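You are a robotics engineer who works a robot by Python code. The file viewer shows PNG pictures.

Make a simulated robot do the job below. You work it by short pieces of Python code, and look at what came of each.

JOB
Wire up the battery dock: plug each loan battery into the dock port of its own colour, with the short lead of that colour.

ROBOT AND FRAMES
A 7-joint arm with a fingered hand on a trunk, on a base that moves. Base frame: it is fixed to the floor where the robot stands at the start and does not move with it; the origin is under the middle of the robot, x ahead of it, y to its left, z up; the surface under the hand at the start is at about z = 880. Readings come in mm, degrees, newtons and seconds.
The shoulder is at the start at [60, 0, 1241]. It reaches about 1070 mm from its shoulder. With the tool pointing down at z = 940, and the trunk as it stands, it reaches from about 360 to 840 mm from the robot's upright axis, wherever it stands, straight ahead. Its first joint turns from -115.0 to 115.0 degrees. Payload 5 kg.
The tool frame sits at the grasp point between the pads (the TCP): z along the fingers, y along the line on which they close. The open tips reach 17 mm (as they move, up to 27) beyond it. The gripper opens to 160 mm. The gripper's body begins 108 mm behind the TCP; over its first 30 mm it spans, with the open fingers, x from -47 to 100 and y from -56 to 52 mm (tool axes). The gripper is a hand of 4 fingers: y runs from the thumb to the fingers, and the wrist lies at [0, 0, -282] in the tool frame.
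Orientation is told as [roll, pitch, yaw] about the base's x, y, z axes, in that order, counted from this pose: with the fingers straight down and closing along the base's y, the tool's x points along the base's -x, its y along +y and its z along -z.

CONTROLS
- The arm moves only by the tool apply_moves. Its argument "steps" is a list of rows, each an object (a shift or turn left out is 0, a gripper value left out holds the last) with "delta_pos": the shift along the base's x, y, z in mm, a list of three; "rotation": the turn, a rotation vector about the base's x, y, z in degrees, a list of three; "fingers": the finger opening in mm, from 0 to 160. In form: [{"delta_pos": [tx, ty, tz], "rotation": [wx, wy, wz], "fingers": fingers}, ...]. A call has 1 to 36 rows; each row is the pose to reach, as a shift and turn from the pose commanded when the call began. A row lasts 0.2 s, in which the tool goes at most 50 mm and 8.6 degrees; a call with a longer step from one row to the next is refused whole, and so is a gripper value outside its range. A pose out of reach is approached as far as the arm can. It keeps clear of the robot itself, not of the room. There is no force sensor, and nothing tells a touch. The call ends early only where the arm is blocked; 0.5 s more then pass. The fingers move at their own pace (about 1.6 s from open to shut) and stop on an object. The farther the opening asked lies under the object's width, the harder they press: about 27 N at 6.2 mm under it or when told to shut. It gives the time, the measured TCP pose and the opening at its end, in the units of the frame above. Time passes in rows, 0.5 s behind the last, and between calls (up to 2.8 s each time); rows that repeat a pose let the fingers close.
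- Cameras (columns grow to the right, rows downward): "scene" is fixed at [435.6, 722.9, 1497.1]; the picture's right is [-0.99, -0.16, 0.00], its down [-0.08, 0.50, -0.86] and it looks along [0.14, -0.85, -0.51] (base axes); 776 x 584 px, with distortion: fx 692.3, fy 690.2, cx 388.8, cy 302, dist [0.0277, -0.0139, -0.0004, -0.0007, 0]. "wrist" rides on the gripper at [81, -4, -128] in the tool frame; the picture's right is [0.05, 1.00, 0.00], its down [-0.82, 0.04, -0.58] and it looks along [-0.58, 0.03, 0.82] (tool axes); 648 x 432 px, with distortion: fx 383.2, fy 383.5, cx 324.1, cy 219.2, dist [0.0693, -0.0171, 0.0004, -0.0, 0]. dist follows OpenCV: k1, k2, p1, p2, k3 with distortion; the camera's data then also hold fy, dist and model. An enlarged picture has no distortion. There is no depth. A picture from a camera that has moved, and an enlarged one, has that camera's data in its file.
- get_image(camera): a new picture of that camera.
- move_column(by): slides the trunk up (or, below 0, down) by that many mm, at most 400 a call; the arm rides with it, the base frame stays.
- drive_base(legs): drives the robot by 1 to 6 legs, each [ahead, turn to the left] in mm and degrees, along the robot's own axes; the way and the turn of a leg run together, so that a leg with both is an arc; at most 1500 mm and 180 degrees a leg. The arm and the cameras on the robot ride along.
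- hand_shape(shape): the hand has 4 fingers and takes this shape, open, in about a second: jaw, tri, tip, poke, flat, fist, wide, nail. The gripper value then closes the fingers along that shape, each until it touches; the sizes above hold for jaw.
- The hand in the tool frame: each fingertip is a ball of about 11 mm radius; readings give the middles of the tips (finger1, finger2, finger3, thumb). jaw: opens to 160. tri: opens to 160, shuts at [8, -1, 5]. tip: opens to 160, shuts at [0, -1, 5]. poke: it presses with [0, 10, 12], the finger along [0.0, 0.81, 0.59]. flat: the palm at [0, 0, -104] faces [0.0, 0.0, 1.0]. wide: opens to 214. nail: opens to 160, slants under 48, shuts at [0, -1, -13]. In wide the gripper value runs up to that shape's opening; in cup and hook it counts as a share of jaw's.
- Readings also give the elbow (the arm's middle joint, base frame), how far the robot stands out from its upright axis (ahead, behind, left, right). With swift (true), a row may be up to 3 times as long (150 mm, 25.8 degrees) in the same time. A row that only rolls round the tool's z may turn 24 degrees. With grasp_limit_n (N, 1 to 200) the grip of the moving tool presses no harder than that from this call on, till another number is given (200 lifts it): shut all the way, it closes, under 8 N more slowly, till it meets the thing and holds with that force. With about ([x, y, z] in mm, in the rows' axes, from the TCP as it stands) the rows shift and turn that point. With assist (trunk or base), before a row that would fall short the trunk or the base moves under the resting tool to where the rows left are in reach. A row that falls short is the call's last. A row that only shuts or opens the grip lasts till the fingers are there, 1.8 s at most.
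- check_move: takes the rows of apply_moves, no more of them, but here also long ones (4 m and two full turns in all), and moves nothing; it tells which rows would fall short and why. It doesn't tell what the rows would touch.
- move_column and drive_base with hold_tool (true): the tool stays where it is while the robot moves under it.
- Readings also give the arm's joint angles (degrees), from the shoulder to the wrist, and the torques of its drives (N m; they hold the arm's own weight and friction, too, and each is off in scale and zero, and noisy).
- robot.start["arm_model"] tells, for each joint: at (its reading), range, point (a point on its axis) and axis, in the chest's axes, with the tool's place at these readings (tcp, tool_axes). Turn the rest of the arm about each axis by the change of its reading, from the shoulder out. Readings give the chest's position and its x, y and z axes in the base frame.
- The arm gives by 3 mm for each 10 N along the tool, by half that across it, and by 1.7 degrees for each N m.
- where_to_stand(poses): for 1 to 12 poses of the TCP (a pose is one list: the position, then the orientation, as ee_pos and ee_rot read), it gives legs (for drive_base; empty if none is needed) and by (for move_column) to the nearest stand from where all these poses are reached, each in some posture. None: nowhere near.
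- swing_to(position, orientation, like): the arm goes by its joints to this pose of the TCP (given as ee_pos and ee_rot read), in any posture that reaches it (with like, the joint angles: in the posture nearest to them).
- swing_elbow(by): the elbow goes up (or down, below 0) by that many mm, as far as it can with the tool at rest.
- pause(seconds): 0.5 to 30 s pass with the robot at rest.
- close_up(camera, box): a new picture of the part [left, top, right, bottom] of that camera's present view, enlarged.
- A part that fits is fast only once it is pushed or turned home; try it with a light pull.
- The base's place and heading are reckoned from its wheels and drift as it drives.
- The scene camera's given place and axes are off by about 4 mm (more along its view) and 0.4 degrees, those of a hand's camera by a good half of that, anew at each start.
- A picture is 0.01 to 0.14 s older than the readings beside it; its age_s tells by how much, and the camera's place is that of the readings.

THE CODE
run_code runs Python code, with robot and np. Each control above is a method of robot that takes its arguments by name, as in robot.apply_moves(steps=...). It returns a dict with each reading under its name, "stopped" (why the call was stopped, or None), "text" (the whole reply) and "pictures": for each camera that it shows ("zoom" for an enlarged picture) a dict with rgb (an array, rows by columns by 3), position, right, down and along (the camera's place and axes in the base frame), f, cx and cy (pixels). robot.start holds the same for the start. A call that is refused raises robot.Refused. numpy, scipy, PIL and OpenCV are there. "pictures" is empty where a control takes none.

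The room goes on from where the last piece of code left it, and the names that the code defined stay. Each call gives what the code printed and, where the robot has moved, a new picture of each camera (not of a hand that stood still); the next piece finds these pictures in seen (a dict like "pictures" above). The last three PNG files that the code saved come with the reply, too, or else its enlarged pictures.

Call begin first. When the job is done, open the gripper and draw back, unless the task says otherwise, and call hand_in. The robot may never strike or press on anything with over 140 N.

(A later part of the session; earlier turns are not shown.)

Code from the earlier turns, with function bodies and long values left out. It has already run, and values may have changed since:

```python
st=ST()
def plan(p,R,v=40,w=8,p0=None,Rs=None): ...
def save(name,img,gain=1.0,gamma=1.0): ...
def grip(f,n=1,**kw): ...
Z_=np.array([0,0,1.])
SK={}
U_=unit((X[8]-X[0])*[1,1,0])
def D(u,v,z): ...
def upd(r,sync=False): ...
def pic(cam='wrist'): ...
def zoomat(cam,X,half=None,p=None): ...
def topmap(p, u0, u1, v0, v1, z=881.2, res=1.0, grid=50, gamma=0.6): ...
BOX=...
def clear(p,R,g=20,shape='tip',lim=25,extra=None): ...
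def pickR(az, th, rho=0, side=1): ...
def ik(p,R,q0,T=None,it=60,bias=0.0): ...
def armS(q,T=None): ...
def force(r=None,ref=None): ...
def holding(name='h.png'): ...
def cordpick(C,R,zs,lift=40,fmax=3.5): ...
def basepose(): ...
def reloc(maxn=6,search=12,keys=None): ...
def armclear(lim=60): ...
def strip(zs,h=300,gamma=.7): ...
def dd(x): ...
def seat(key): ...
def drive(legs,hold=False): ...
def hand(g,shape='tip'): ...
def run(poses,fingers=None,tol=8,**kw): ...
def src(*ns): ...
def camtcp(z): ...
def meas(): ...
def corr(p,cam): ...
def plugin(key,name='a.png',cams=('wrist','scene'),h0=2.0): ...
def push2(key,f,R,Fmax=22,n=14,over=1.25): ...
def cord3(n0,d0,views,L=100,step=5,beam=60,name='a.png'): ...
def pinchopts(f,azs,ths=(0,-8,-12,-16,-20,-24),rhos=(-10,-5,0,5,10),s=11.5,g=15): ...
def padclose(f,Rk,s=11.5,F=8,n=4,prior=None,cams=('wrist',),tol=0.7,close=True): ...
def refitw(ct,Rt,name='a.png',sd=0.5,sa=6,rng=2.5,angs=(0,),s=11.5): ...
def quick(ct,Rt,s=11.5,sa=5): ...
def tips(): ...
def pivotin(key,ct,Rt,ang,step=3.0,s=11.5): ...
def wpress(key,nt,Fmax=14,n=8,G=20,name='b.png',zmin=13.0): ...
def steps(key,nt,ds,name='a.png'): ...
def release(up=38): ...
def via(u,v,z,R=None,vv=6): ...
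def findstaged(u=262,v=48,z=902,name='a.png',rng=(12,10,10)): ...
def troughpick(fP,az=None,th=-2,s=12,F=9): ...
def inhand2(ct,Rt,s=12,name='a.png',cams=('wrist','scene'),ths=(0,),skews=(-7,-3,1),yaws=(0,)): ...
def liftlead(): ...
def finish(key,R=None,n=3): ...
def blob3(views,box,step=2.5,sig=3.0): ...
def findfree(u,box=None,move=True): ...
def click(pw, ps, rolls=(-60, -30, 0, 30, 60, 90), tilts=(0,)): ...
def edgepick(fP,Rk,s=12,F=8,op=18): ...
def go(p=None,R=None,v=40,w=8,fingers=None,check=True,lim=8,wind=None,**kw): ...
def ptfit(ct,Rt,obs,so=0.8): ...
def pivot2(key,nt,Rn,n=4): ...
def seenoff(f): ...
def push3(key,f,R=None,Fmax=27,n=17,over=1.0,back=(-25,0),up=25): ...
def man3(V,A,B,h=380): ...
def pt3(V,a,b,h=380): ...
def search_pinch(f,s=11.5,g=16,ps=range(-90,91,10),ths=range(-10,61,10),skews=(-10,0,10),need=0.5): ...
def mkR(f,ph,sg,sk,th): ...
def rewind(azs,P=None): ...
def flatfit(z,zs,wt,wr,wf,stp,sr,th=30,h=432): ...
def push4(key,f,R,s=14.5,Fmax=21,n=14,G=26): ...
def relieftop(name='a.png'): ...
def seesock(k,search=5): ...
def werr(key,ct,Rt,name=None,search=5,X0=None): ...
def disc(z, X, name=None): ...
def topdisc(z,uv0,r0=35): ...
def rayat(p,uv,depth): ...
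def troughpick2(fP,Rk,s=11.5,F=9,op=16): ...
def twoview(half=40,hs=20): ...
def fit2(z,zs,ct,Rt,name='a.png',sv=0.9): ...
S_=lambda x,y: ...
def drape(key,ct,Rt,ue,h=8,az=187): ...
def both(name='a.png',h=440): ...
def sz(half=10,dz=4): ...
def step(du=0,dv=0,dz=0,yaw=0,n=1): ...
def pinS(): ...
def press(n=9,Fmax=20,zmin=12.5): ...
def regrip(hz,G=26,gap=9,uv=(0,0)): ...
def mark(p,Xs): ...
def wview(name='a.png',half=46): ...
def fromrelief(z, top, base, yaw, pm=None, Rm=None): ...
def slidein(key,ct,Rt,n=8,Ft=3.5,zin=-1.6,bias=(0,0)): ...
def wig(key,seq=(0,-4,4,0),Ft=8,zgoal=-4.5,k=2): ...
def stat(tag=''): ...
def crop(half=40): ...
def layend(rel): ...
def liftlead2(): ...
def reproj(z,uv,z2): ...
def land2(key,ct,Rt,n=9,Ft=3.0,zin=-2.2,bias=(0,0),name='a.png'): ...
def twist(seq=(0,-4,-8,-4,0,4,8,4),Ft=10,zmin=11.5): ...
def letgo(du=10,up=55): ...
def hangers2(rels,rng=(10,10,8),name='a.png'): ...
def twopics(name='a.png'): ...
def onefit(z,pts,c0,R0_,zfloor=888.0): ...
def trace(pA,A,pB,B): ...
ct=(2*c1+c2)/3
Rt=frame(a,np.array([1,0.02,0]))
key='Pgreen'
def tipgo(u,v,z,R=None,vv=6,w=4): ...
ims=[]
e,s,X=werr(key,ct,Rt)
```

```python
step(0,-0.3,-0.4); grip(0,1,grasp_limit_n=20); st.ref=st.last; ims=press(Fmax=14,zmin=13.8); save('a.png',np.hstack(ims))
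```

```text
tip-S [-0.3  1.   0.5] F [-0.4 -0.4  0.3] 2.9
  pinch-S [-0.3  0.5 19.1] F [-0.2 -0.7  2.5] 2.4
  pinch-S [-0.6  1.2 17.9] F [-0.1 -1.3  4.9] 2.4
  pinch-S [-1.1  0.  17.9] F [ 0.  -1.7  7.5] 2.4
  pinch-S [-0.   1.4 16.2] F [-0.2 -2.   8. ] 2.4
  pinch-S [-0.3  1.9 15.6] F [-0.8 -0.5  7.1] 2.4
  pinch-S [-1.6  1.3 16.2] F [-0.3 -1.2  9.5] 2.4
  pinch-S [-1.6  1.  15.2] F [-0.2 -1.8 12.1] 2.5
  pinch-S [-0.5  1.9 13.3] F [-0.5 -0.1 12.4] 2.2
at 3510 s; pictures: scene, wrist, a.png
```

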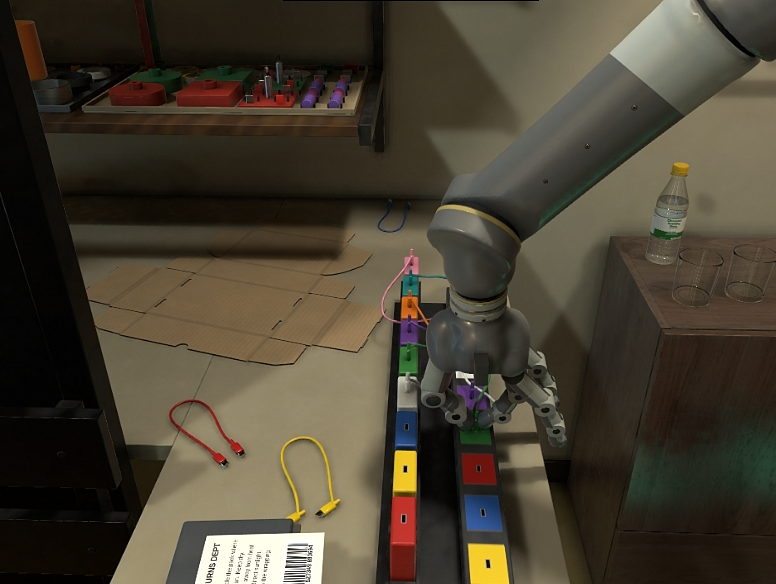

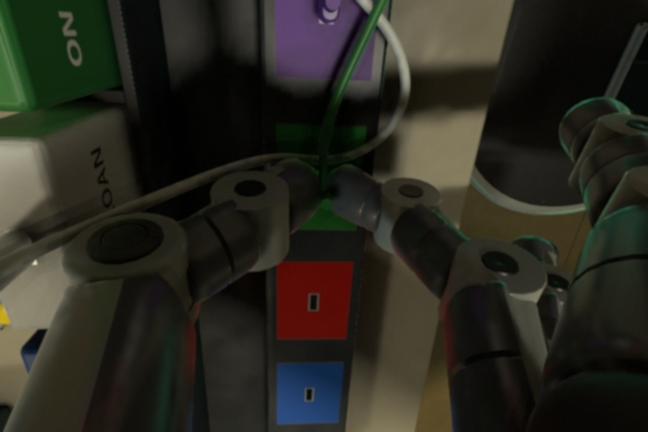

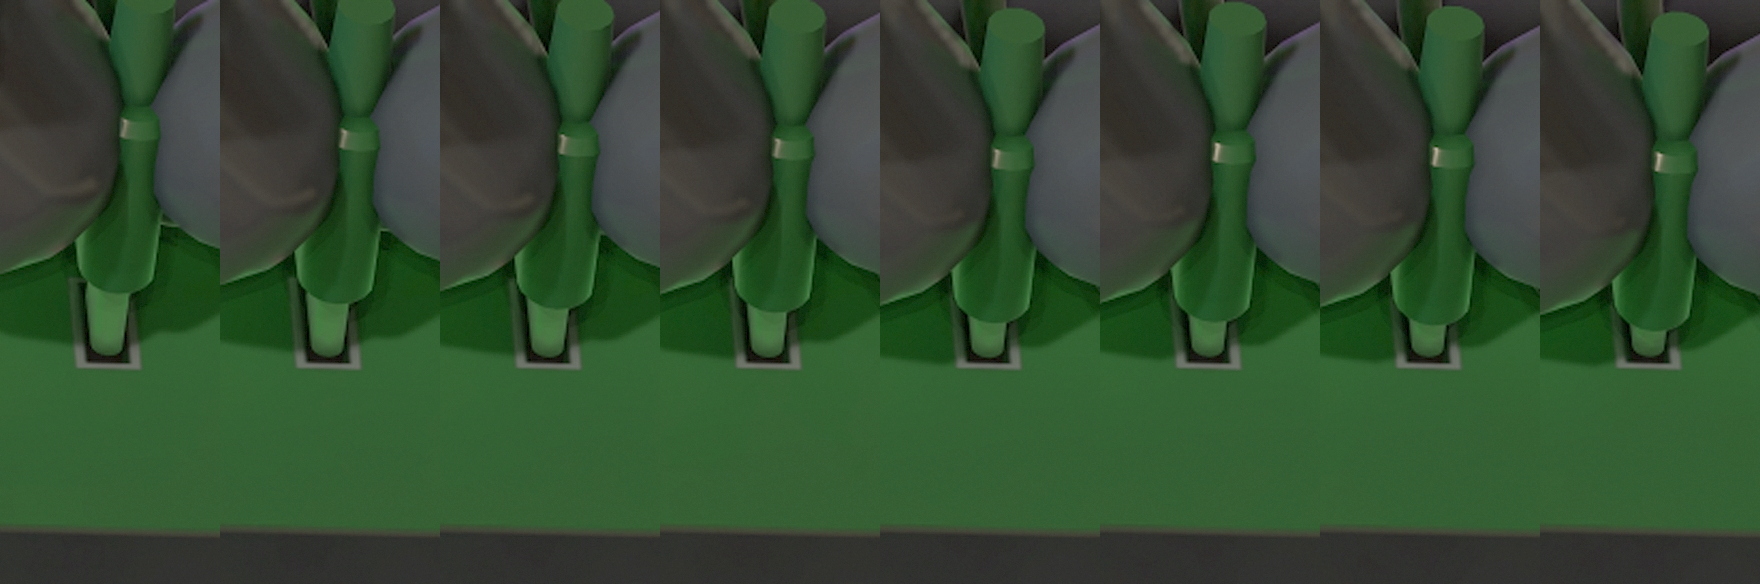

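```python
im0=regrip(21.0,uv=(-0.3,0.3),G=27,gap=7); ims=press(n=16,Fmax=24,zmin=14); save('a.png',np.hstack([im0]+ims[::2]+[ims[-1]]))
```

```text
regrip at [-0.8 -0.7 21.7]
  pinch-S [-0.8 -0.4 21.4] F [-0.1 -1.5  3.7] 0.0
  pinch-S [-0.8 -0.3 21.2] F [ 0.  -1.7  6. ] 0.0
  pinch-S [-1.2 -0.3 20.5] F [-0.5 -1.1  7.1] 0.0
  pinch-S [-0.8  0.1 19.4] F [-0.5 -1.6  9. ] 0.0
  pinch-S [-0.8  0.  18.2] F [-1.1  0.3  6.6] 0.0
  pinch-S [-1.4 -0.1 17.9] F [-0.9  1.1  8.6] 0.0
  pinch-S [-1.1 -0.1 17.7] F [-1.6  0.1 11.6] 0.0
  pinch-S [-0.9  0.8 16.7] F [-0.9 -0.8 16.5] 0.0
  pinch-S [-0.9  1.  16.5] F [-0.7 -1.2 17.3] 0.0
  pinch-S [-1.2  1.1 17.4] F [-0.4 -1.  18.8] 0.0
  pinch-S [-0.3  1.2 16.4] F [-0.7 -1.  22.4] 0.3
  pinch-S [-0.6  1.  16.1] F [ 0.1  1.  20.7] 0.5
  pinch-S [-1.3  1.  14.2] F [-0.6  0.1 23.1] 0.8
  pinch-S [-1.3  1.1 13.8] F [-0.6 -1.5 24.2] 1.2
at 3522 s; pictures: scene, wrist, a.png
```

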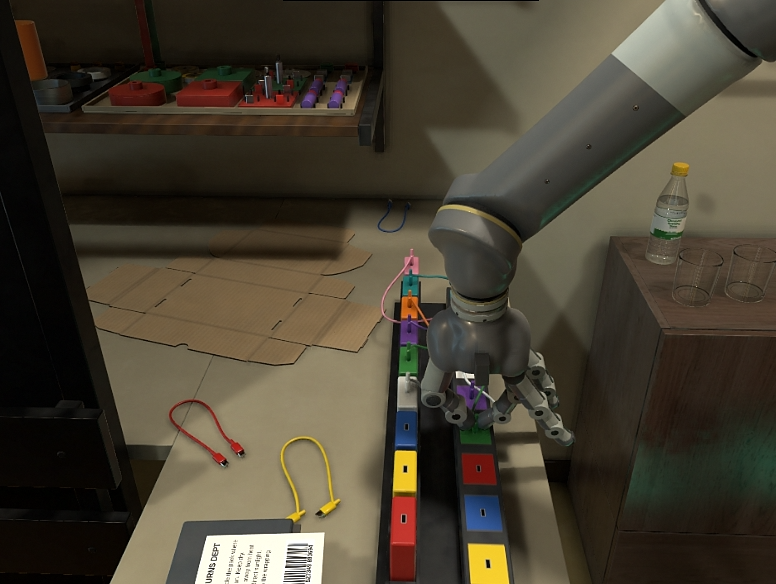

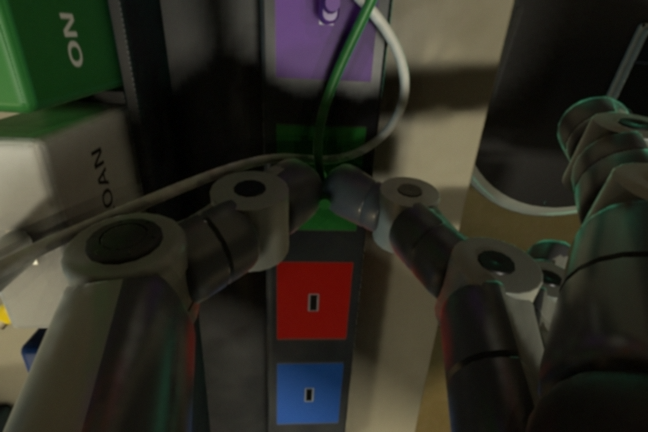

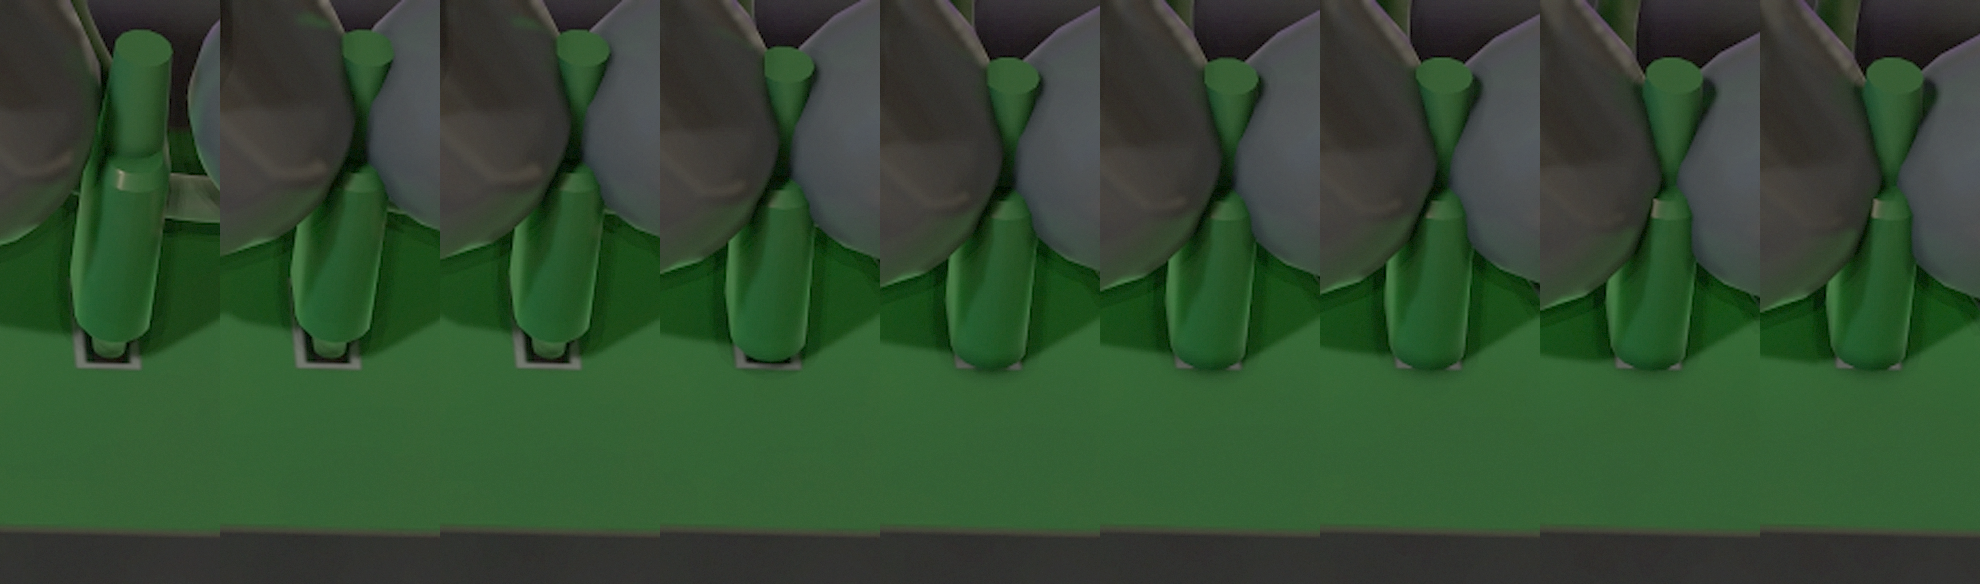

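```python
st.nb=None
e=meas()[0]-st.p; run([(st.p+Z_*min(max(e[2],0),10)+Z_*1.5,st.R)],tol=20); grip(10,1)
run(plan(st.p+U_*16+Z_*10,st.R,v=4),tol=20); st.z1=pic('wrist'); run(plan(st.p+U_*16+Z_*25,st.R,v=6),tol=20); run(plan(st.p+Z_*25,st.R,v=8),tol=20)
f=plugin(key); seat(key); save('b.png',strip([st.z1,zoomat('scene',D(30,10,955),90)],430),gamma=.7)
```

```text
Pgreen showing 0.0 lean u,v [ 0.1 -0.3] rear [ 0.29 -0.1  16.5 ] score 0.69
at 3527 s; pictures: scene, wrist, a.png, b.png
```

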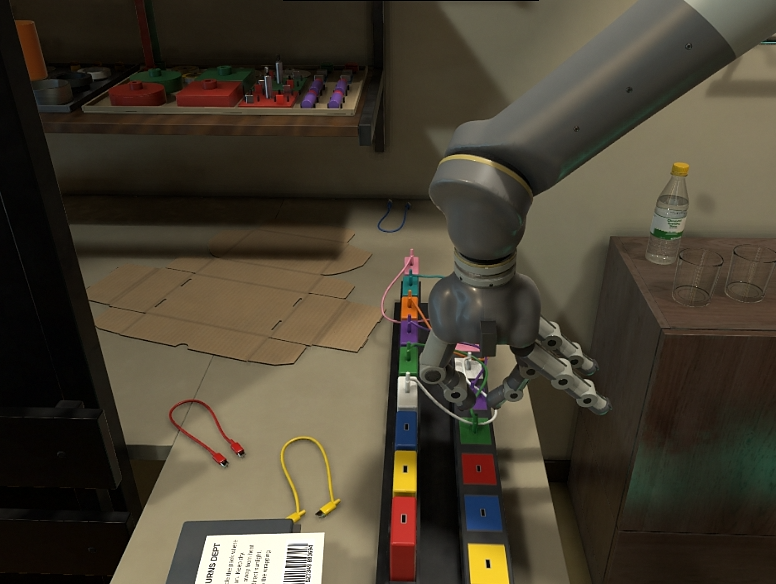

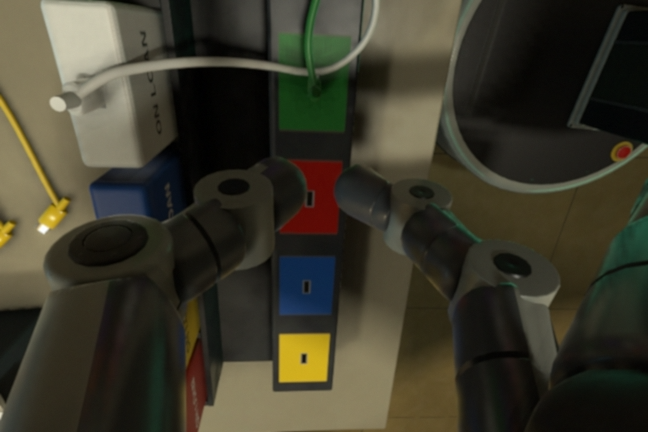

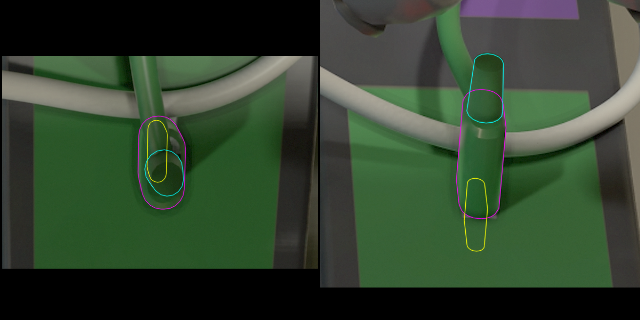

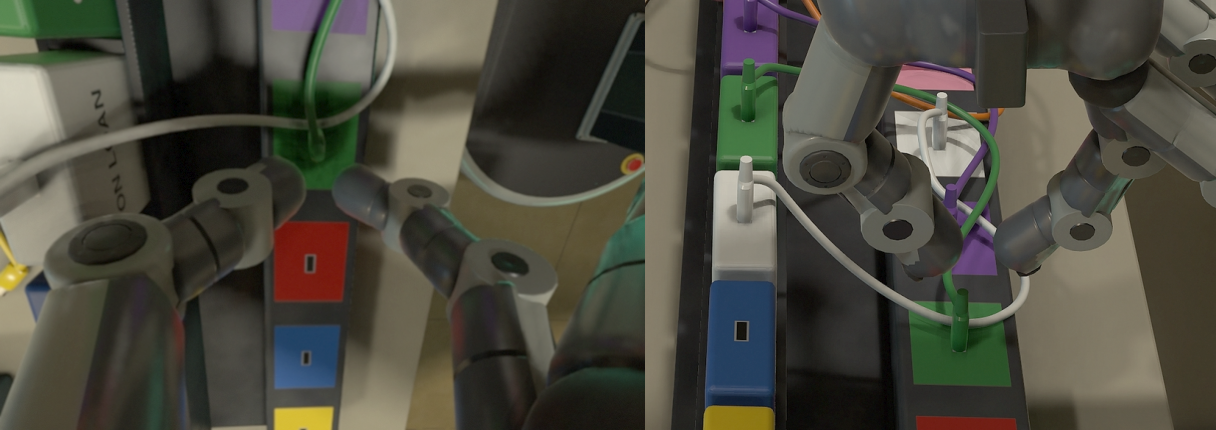

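```python
rewind([277,7,97,160],P=D(40,-60,1170)); print(basepose(), st.last.get('chest position'))
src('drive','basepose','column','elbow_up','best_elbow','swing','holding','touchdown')
for k_,b in BOX.items(): print(k_,b)
zb=zoomat('scene',D(-680,120,885),40); save('a.png',zb['rgb'],gamma=.55); save('b.png',topmap(zb,-800,-560,40,220,z=883,res=0.4,grid=20))
```

```text
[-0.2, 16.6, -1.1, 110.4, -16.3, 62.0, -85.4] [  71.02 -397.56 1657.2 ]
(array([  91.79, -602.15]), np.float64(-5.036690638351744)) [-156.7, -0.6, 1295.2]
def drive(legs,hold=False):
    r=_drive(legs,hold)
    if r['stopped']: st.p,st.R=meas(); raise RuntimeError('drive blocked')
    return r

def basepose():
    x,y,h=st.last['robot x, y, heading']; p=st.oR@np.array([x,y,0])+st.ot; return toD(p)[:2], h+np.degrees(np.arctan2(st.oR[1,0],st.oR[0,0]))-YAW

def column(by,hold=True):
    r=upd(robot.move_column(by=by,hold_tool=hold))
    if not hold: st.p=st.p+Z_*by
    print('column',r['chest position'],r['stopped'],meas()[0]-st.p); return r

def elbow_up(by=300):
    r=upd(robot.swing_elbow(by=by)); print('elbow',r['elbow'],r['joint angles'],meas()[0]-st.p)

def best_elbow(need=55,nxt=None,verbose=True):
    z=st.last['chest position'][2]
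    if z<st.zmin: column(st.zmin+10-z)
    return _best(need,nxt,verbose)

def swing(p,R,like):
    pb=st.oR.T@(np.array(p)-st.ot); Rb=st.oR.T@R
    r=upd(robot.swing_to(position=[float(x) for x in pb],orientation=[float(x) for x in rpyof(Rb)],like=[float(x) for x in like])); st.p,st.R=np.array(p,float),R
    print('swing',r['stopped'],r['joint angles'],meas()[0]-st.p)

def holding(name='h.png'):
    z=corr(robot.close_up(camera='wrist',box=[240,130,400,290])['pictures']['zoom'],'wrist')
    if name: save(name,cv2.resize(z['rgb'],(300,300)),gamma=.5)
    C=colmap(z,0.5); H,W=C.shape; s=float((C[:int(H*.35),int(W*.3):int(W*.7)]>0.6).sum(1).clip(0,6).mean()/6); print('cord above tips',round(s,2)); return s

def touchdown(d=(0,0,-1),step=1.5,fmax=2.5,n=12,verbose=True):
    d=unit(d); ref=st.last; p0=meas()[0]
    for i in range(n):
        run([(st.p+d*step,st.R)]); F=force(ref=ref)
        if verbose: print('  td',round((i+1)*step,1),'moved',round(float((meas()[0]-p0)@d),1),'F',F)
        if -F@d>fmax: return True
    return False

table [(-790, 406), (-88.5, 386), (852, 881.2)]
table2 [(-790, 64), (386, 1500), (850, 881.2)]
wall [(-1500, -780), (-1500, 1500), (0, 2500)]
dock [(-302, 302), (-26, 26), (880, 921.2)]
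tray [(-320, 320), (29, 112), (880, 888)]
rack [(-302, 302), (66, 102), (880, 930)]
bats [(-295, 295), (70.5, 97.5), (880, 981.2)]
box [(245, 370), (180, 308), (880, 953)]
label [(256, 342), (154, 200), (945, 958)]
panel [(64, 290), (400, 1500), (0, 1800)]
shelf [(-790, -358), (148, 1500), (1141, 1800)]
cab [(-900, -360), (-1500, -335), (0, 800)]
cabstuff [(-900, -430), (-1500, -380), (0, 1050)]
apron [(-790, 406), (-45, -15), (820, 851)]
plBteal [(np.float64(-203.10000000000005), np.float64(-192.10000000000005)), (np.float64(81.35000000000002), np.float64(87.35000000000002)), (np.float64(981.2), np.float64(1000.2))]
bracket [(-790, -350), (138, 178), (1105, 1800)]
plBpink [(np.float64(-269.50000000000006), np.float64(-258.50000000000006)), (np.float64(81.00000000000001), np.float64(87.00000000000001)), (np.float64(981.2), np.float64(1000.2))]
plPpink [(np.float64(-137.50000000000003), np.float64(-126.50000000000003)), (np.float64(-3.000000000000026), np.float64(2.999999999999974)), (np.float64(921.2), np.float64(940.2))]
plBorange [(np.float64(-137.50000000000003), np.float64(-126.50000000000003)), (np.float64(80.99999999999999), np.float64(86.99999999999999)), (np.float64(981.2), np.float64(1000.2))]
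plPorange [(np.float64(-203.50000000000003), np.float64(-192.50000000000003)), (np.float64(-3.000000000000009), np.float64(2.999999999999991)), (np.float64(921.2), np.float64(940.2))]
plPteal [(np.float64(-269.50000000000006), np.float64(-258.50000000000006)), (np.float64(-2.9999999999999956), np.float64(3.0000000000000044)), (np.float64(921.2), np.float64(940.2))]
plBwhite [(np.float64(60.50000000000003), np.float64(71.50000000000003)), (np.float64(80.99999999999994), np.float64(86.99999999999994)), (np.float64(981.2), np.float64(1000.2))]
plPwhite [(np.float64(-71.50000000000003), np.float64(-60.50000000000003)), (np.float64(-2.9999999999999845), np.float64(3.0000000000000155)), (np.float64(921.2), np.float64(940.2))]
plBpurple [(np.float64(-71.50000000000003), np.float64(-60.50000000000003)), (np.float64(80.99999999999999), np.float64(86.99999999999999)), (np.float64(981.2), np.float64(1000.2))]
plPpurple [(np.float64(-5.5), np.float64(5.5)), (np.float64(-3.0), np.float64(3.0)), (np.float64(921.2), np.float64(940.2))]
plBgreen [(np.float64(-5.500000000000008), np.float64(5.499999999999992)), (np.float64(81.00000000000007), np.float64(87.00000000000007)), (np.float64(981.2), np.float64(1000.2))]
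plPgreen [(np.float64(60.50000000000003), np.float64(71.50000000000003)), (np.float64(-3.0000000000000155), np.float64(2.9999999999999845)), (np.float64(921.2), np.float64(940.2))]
at 3538 s; pictures: scene, wrist, a.png, b.png
```

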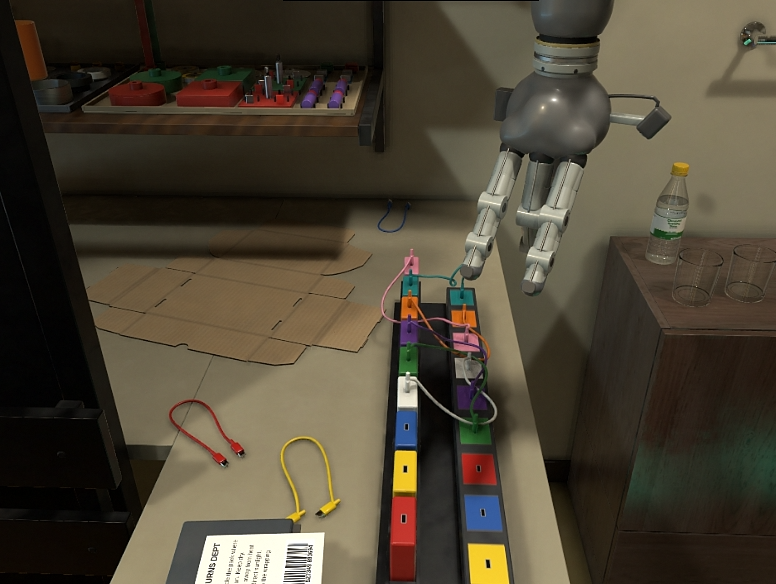

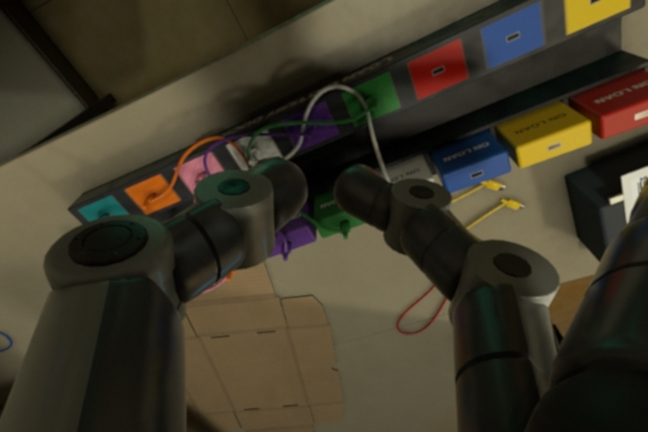

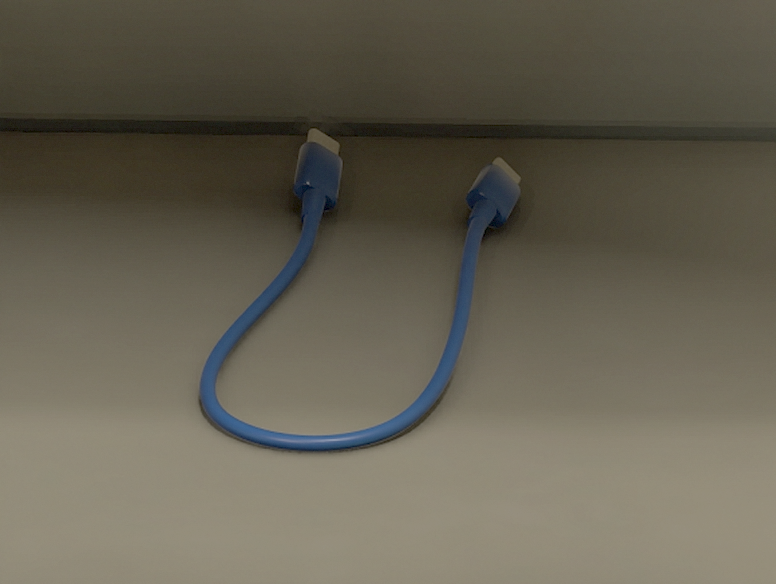

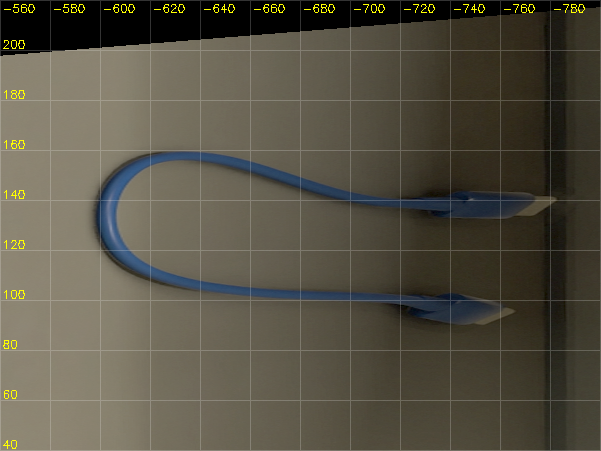

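```python
st.col='blue'; st.keep=None
go(D(-120,-80,1220),pickR(100,0,0),v=25); go(D(-360,-70,1200),pickR(30,0,0),v=25); print(st.last['joint angles']); armclear()
print([k_ for k_ in st.last.keys()]); print(st.last.get('stands out',None))
```

```text
[21.1, 41.0, -29.5, 71.3, -5.3, 86.4, -13.3]
clear [] elbow [ -54.58 -298.87 1566.3 ]
['stopped', 'text', 'clock', 'ee_pos', 'ee_rot', 'finger_gap', 'shape', 'fingertips', 'joint angles', 'joint torques', 'elbow', "joints allow a turn about the tool's z of", 'trunk travel left (down, up)', 'robot x, y, heading', 'stands out', 'chest position', 'chest axes', 'pictures']
[672.0, 302.0, 345.0, 549.0]
at 3542 s; pictures: scene, wrist
```

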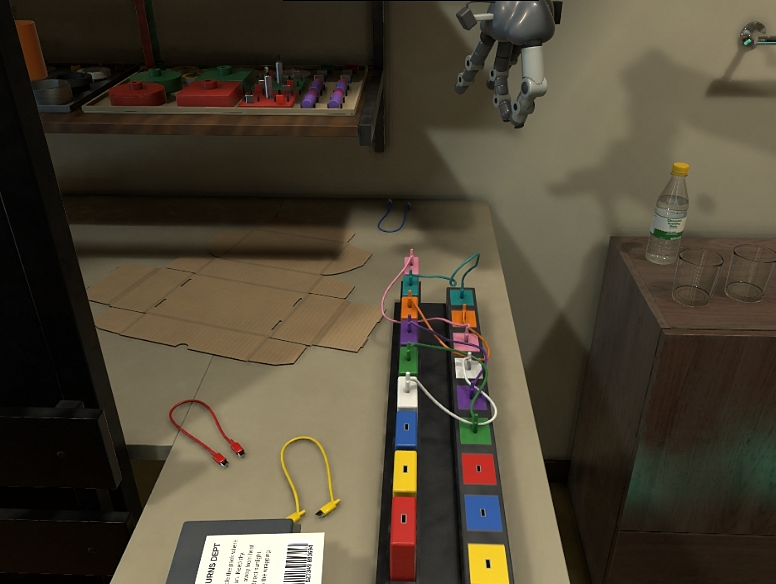

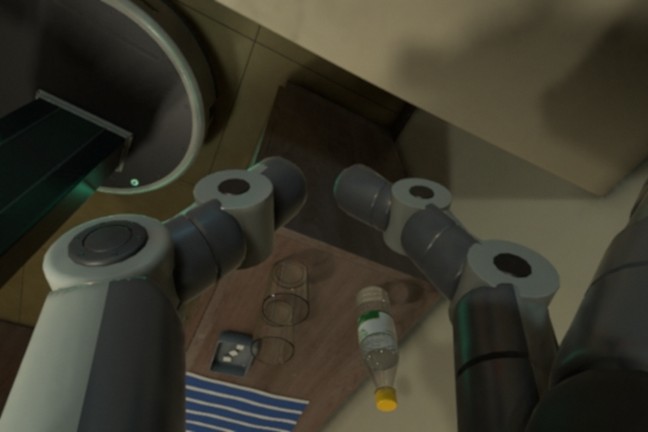

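```python
go(D(-420,-60,1180),pickR(20,0,0),v=25)
r=drive([[370,0]],hold=True); print(basepose(),st.last['joint angles'],st.last['chest position'],meas()[0]-st.p); armclear()
A=D(-603,135,883)
for az in (7,187):
  for lean in (10,15,20,25,30):
    for rho in (10,):
        R_=pickR(az,lean if az==7 else -lean,rho); p=A-R_@np.array([0,-1.3,-1.5]); q,e=ik(p,R_,st.last['joint angles']); print(az,lean,np.round(q),np.round(e,1),[c for c in clear(p+Z_*40,R_,20,'nail',60,armS(q)) if c[2]!='table'][:3])
```

```text
drive None base (u,v),heading (array([  60.25, -236.05]), np.float64(-5.036690638351744)) tool [-422.59  -60.56 1181.63] err [-0.24 -2.64  1.63]
(array([  60.25, -236.05]), np.float64(-5.036690638351744)) [37.8, 20.1, -39.8, 108.7, -2.6, 66.3, -30.5] [212.5, 16.9, 1294.9] [-0.24 -2.64  1.63]
clear [] elbow [ -74.49  -74.11 1651.3 ]
7 10 [ 47.  69. -24.  71.  36.  43. -18.] 0.0 [(-3.4, 'body', 'bracket'), (-0.5, 'fore', 'bracket'), (6.6, 'body', 'shelf')]
7 15 [ 51.  68. -20.  73.  42.  41. -26.] 0.0 [(5.9, 'cam', 'bracket'), (8.1, 'body', 'bracket'), (23.3, 'fore', 'bracket')]
7 20 [ 56.  67. -16.  75.  47.  40. -34.] 0.0 [(3.0, 'cam', 'bracket'), (18.5, 'body', 'bracket'), (39.0, 'cam', 'shelf')]
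7 25 [ 60.  67. -12.  75.  51.  41. -42.] 0.0 [(1.4, 'cam', 'bracket'), (30.3, 'body', 'bracket'), (37.5, 'cam', 'shelf')]
7 30 [ 64.  67.  -9.  76.  55.  43. -50.] 0.0 [(4.4, 'cam', 'bracket'), (40.6, 'cam', 'shelf'), (41.9, 'outer', 'wall')]
187 10 [  82.   93.   67.   36.  -85.   90. -172.] 0.0 [(-3.3, 'body', 'bracket'), (-0.3, 'fore', 'bracket'), (6.7, 'body', 'shelf')]
187 15 [  83.   89.   55.   41.  -65.   81. -172.] 0.0 [(8.1, 'body', 'bracket'), (23.6, 'fore', 'bracket'), (26.2, 'body', 'shelf')]
187 20 [  89.   93.   66.   45.  -74.   80. -170.] 0.0 [(18.5, 'body', 'bracket'), (45.4, 'body', 'shelf'), (46.9, 'fore', 'bracket')]
187 25 [  92.   93.   65.   48.  -68.   75. -171.] 0.0 [(30.3, 'body', 'bracket')]
187 30 [  96.   98.   75.   50.  -76.   76. -171.] 0.0 [(42.9, 'body', 'bracket')]
at 3552 s; pictures: scene, wrist
```

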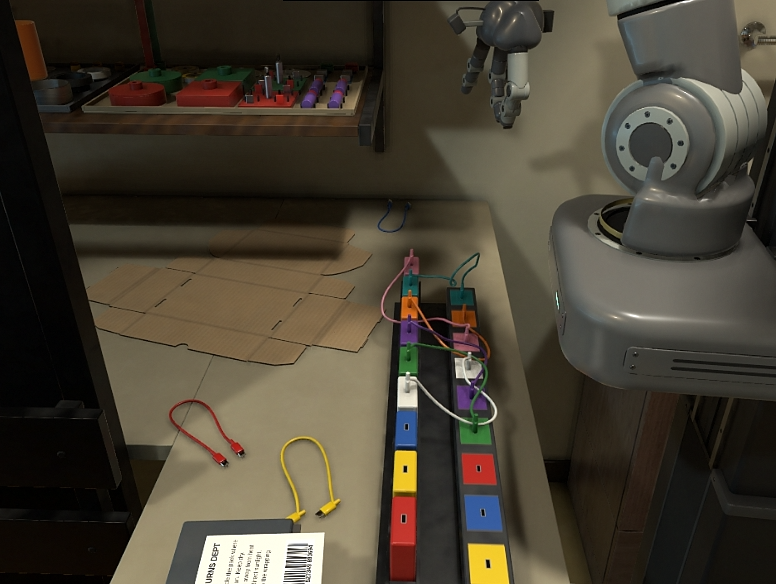

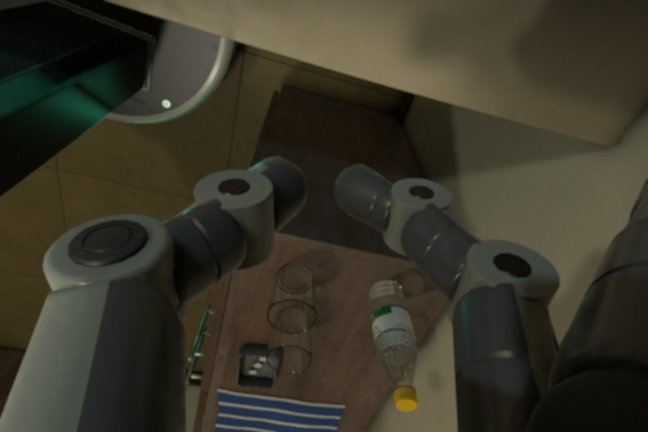

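```python
for lean in (12,16,20):
  for rho in (8,12,16):
    R_=pickR(7,lean,rho); p=D(-603,135,881.2)-R_@np.array([0,-1.3,-1.5]); q,e=ik(p,R_,st.last['joint angles'])
    print(lean,rho,clear(p,R_,16,'nail',45,armS(q))[:6],'| shut',clear(p,R_,0,'nail',12)[:3])
print(hand(16,'nail')['outer'].round(0)[[0,-1]], st.zmin)
```

```text
12 8 [(-2.6, 'thumb', 'table'), (2.9, 'finger', 'table'), (4.5, 'body', 'bracket'), (9.1, 'fore', 'bracket'), (13.5, 'outer', 'table'), (18.2, 'body', 'shelf')] | shut [(-1.5, 'thumb', 'table'), (1.7, 'finger', 'table'), (4.5, 'body', 'bracket')]
12 12 [(-4.0, 'thumb', 'table'), (4.1, 'finger', 'table'), (4.7, 'body', 'bracket'), (9.0, 'fore', 'bracket'), (18.8, 'body', 'shelf'), (19.0, 'fore', 'shelf')] | shut [(-2.4, 'thumb', 'table'), (2.4, 'finger', 'table'), (4.7, 'body', 'bracket')]
12 16 [(-6.2, 'thumb', 'table'), (5.2, 'body', 'bracket'), (5.2, 'finger', 'table'), (9.0, 'fore', 'bracket'), (19.0, 'fore', 'shelf'), (19.2, 'body', 'shelf')] | shut [(-4.0, 'thumb', 'table'), (3.0, 'finger', 'table'), (5.2, 'body', 'bracket')]
16 8 [(-2.8, 'thumb', 'table'), (2.7, 'finger', 'table'), (11.3, 'outer', 'table'), (20.2, 'body', 'bracket'), (28.0, 'fore', 'bracket'), (35.9, 'body', 'shelf')] | shut [(-1.7, 'thumb', 'table'), (1.6, 'finger', 'table'), (11.3, 'outer', 'table')]
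16 12 [(-4.2, 'thumb', 'table'), (3.9, 'finger', 'table'), (19.9, 'outer', 'table'), (20.5, 'body', 'bracket'), (28.0, 'fore', 'bracket'), (36.5, 'body', 'shelf')] | shut [(-2.6, 'thumb', 'table'), (2.2, 'finger', 'table')]
16 16 [(-6.5, 'thumb', 'table'), (5.0, 'finger', 'table'), (21.1, 'body', 'bracket'), (27.8, 'fore', 'bracket'), (28.4, 'outer', 'table'), (37.5, 'body', 'shelf')] | shut [(-4.3, 'thumb', 'table'), (2.8, 'finger', 'table')]
20 8 [(-3.0, 'thumb', 'table'), (2.5, 'finger', 'table'), (9.0, 'outer', 'table'), (35.9, 'body', 'bracket'), (42.2, 'outer', 'wall'), (43.8, 'cam', 'bracket')] | shut [(-1.9, 'thumb', 'table'), (1.3, 'finger', 'table'), (9.0, 'outer', 'table')]
20 12 [(-4.5, 'thumb', 'table'), (3.7, 'finger', 'table'), (17.7, 'outer', 'table'), (36.2, 'body', 'bracket'), (43.8, 'outer', 'wall')] | shut [(-2.8, 'thumb', 'table'), (2.0, 'finger', 'table')]
20 16 [(-6.9, 'thumb', 'table'), (4.8, 'finger', 'table'), (26.2, 'outer', 'table'), (36.9, 'body', 'bracket')] | shut [(-4.7, 'thumb', 'table'), (2.6, 'finger', 'table')]
[[  30.  122.  -12.   10.]
 [ -30.   42. -100.   14.]] 1200
at 3552 s; pictures: none, as the robot has not moved
```

```python
upd(robot.hand_shape(shape='nail')); grip(16,1)
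R_=pickR(7,20,8); st.Rb=R_
go(D(-520,-30,1080),R_,v=20,w=5); go(D(-595,20,950),v=18); go(D(-603,95,915),v=12); upd(robot.pause(seconds=0.5)); armclear(); print(st.last['joint angles'],st.last['chest position'])
zw=zoomat('wrist',D(-615,135,883),150); save('a.png',topmap(zw,-690,-560,70,190,z=883.2,res=0.25,grid=10))
```

```text
clear [(15.8, 'cam', 'bracket'), (34.5, 'thumb', 'table'), (40.0, 'finger', 'table'), (42.7, 'outer', 'table'), (45.6, 'outer', 'wall')] elbow [-271.64  -14.42 1437.7 ]
[56.6, 63.0, -19.9, 77.5, 45.6, 47.0, -37.9] [211.9, 15.9, 1294.8]
at 3563 s; pictures: scene, wrist, a.png
```

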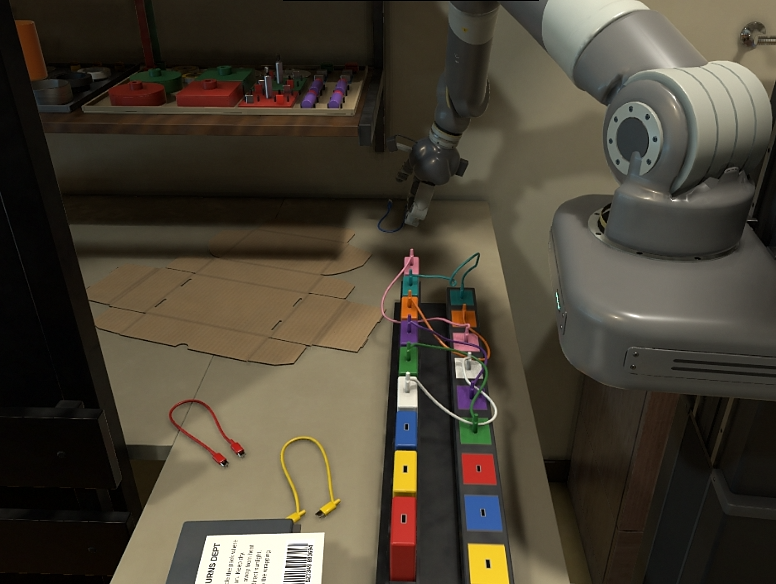

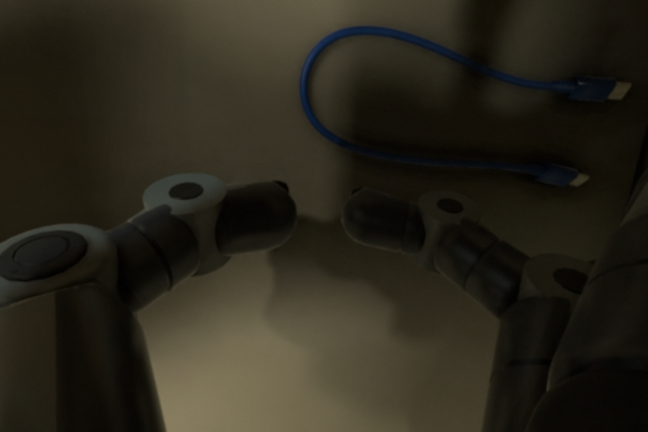

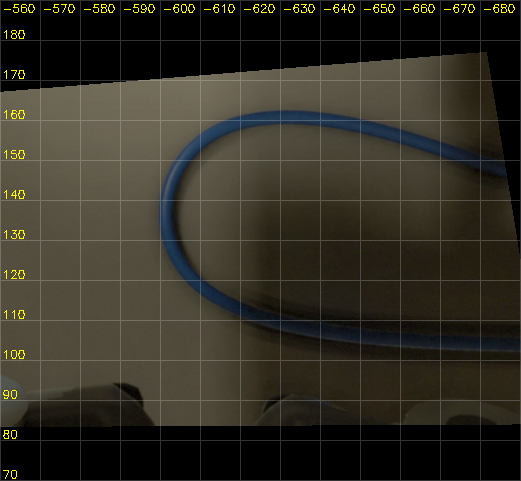

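```python
go(D(-601,105,900),v=8,check=False); s=cordpick(D(-601.3,139,881.2),R_,881.2,lift=10,fmax=4); armclear()
```

```text
touch True [0.43 0.72 3.04]
0.0 [[29.4, 121.2, -10.1], [-0.2, 8.0, -9.7], [-30.0, 123.9, -15.4], [0.2, -10.4, -13.1]]
cord above tips 0.62
clear [(1.2, 'outer', 'table'), (7.7, 'thumb', 'table'), (11.1, 'finger', 'table'), (29.0, 'body', 'bracket'), (34.2, 'cam', 'bracket')] elbow [-265.6    10.82 1411.1 ]
at 3572 s; pictures: scene, wrist, h.png
```

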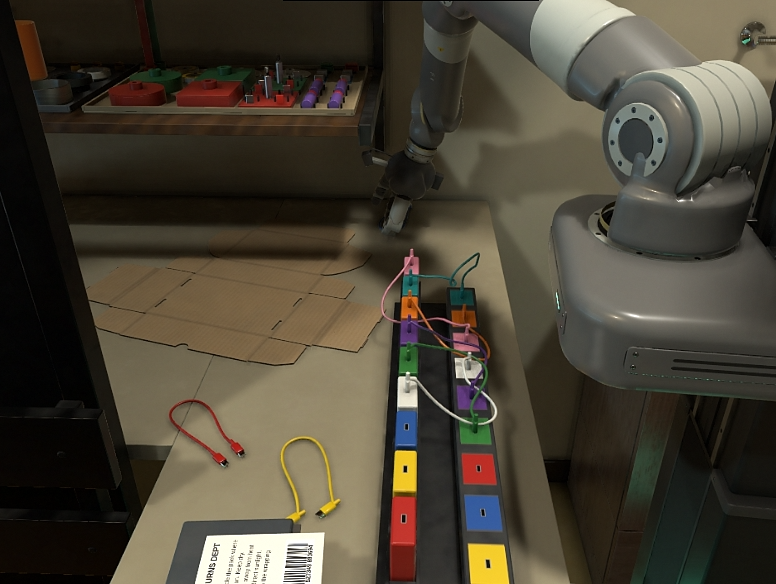

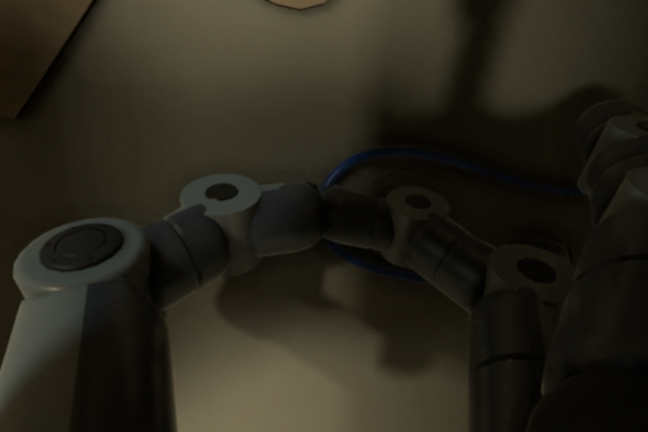

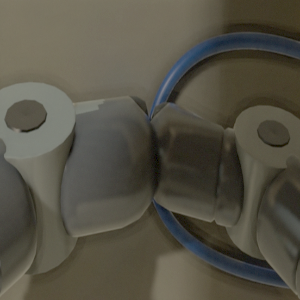

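```python
run(plan(st.p+Z_*8,st.R,v=5)); go(D(-570,85,905),v=8,check=False); holding(); armclear()
```

```text
cord above tips 0.0
clear [(17.4, 'outer', 'table'), (24.1, 'thumb', 'table'), (27.5, 'finger', 'table'), (30.4, 'cam', 'bracket')] elbow [-261.46  -18.5  1458.6 ]
at 3581 s; pictures: scene, wrist, h.png
```

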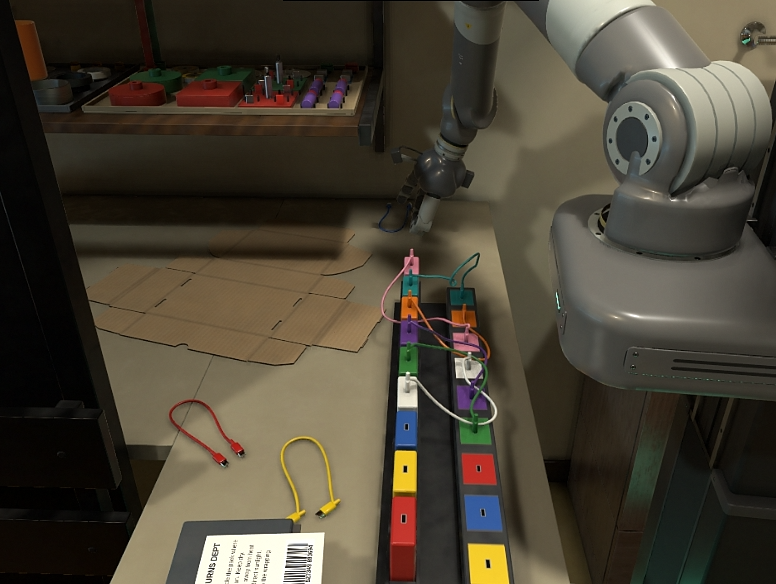

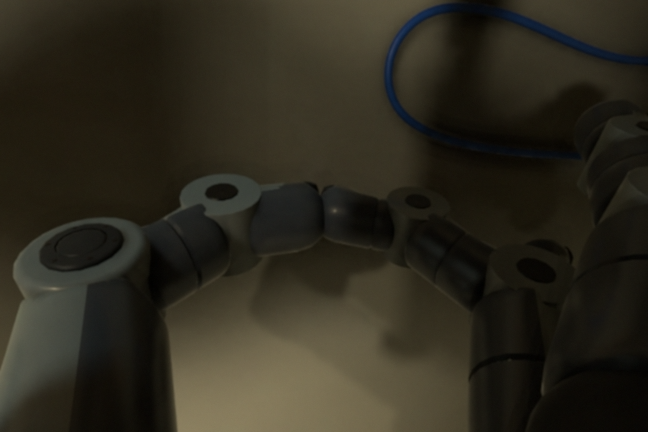

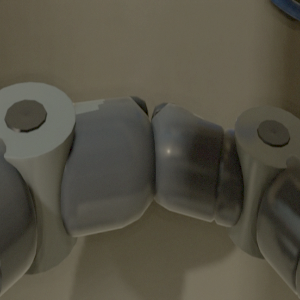

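```python
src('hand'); grip(14,1)
for az,pt in ((40,(-604.5,126)),(52,(-609,120)),(65,(-617,114))):
  for lean in (0,5,10):
    R2_=pickR(az,lean,9); p=D(*pt,881.2)-R2_@np.array([0,-1.3,-1.5]); q,e=ik(p,R2_,st.last['joint angles'])
    print(az,lean,np.round(q),[c for c in clear(p+Z_*12,R2_,14,'nail',50,armS(q)) if c[2]!='table' or c[1]=='outer'][:4])
```

```text
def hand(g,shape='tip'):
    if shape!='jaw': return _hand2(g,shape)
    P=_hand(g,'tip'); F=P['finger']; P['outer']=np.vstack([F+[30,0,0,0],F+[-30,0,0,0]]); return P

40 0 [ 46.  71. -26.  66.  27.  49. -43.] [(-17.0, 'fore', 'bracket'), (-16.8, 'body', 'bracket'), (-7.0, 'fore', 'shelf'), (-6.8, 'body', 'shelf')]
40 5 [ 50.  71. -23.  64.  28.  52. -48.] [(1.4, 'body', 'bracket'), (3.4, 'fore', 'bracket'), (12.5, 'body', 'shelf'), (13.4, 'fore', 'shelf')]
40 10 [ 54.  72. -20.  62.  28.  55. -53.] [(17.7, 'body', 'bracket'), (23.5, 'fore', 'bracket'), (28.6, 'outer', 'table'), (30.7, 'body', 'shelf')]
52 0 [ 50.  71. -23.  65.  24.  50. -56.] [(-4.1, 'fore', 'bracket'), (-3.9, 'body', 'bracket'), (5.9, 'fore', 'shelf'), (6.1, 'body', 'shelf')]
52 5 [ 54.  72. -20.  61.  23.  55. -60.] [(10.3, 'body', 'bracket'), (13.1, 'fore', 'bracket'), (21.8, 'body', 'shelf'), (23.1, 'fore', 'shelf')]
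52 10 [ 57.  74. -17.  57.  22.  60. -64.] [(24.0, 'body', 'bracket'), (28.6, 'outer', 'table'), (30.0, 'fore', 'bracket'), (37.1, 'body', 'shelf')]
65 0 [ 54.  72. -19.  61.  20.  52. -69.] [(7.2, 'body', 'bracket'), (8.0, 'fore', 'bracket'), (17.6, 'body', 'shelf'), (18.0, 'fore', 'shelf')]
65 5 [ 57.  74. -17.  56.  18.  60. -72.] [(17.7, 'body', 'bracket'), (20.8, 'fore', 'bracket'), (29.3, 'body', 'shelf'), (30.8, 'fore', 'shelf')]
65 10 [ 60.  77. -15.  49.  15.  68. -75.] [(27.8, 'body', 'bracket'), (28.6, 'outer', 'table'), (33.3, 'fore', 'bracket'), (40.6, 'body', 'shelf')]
at 3584 s; pictures: scene, wrist
```

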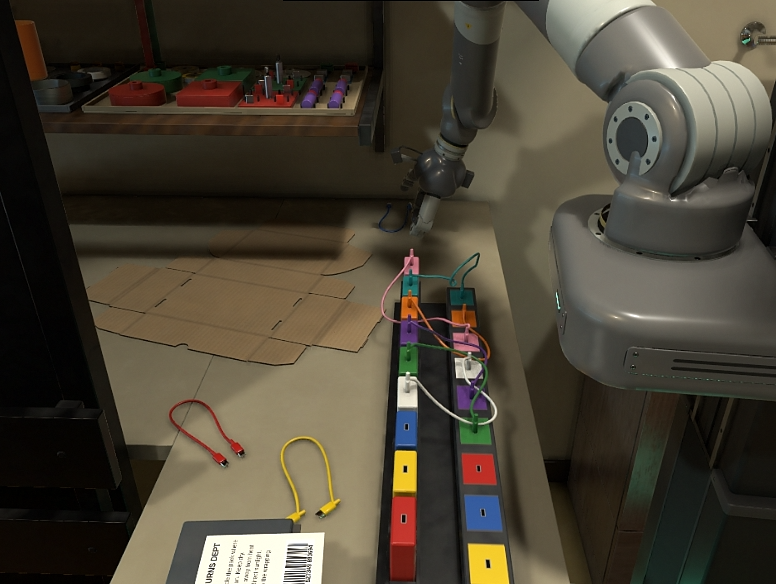

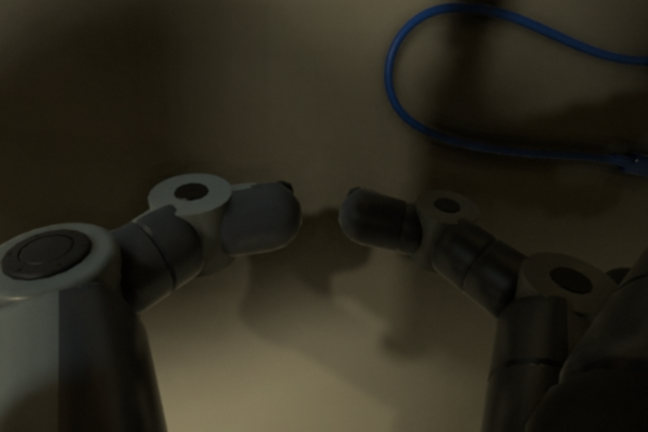

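```python
R_=pickR(62,8,9); go(D(-585,50,912),v=10); go(D(-590,50,912),R_,v=10,w=5); go(D(-608,88,905),v=8); upd(robot.pause(seconds=0.5)); armclear()
zw=zoomat('wrist',D(-615,125,883),150); save('a.png',topmap(zw,-680,-570,80,180,z=883.2,res=0.22,grid=10))
```

```text
clear [(23.6, 'thumb', 'table'), (29.4, 'finger', 'table'), (40.4, 'body', 'bracket'), (44.0, 'outer', 'table'), (46.5, 'cam', 'bracket')] elbow [-289.73  -21.3  1397.3 ]
at 3590 s; pictures: scene, wrist, a.png
```

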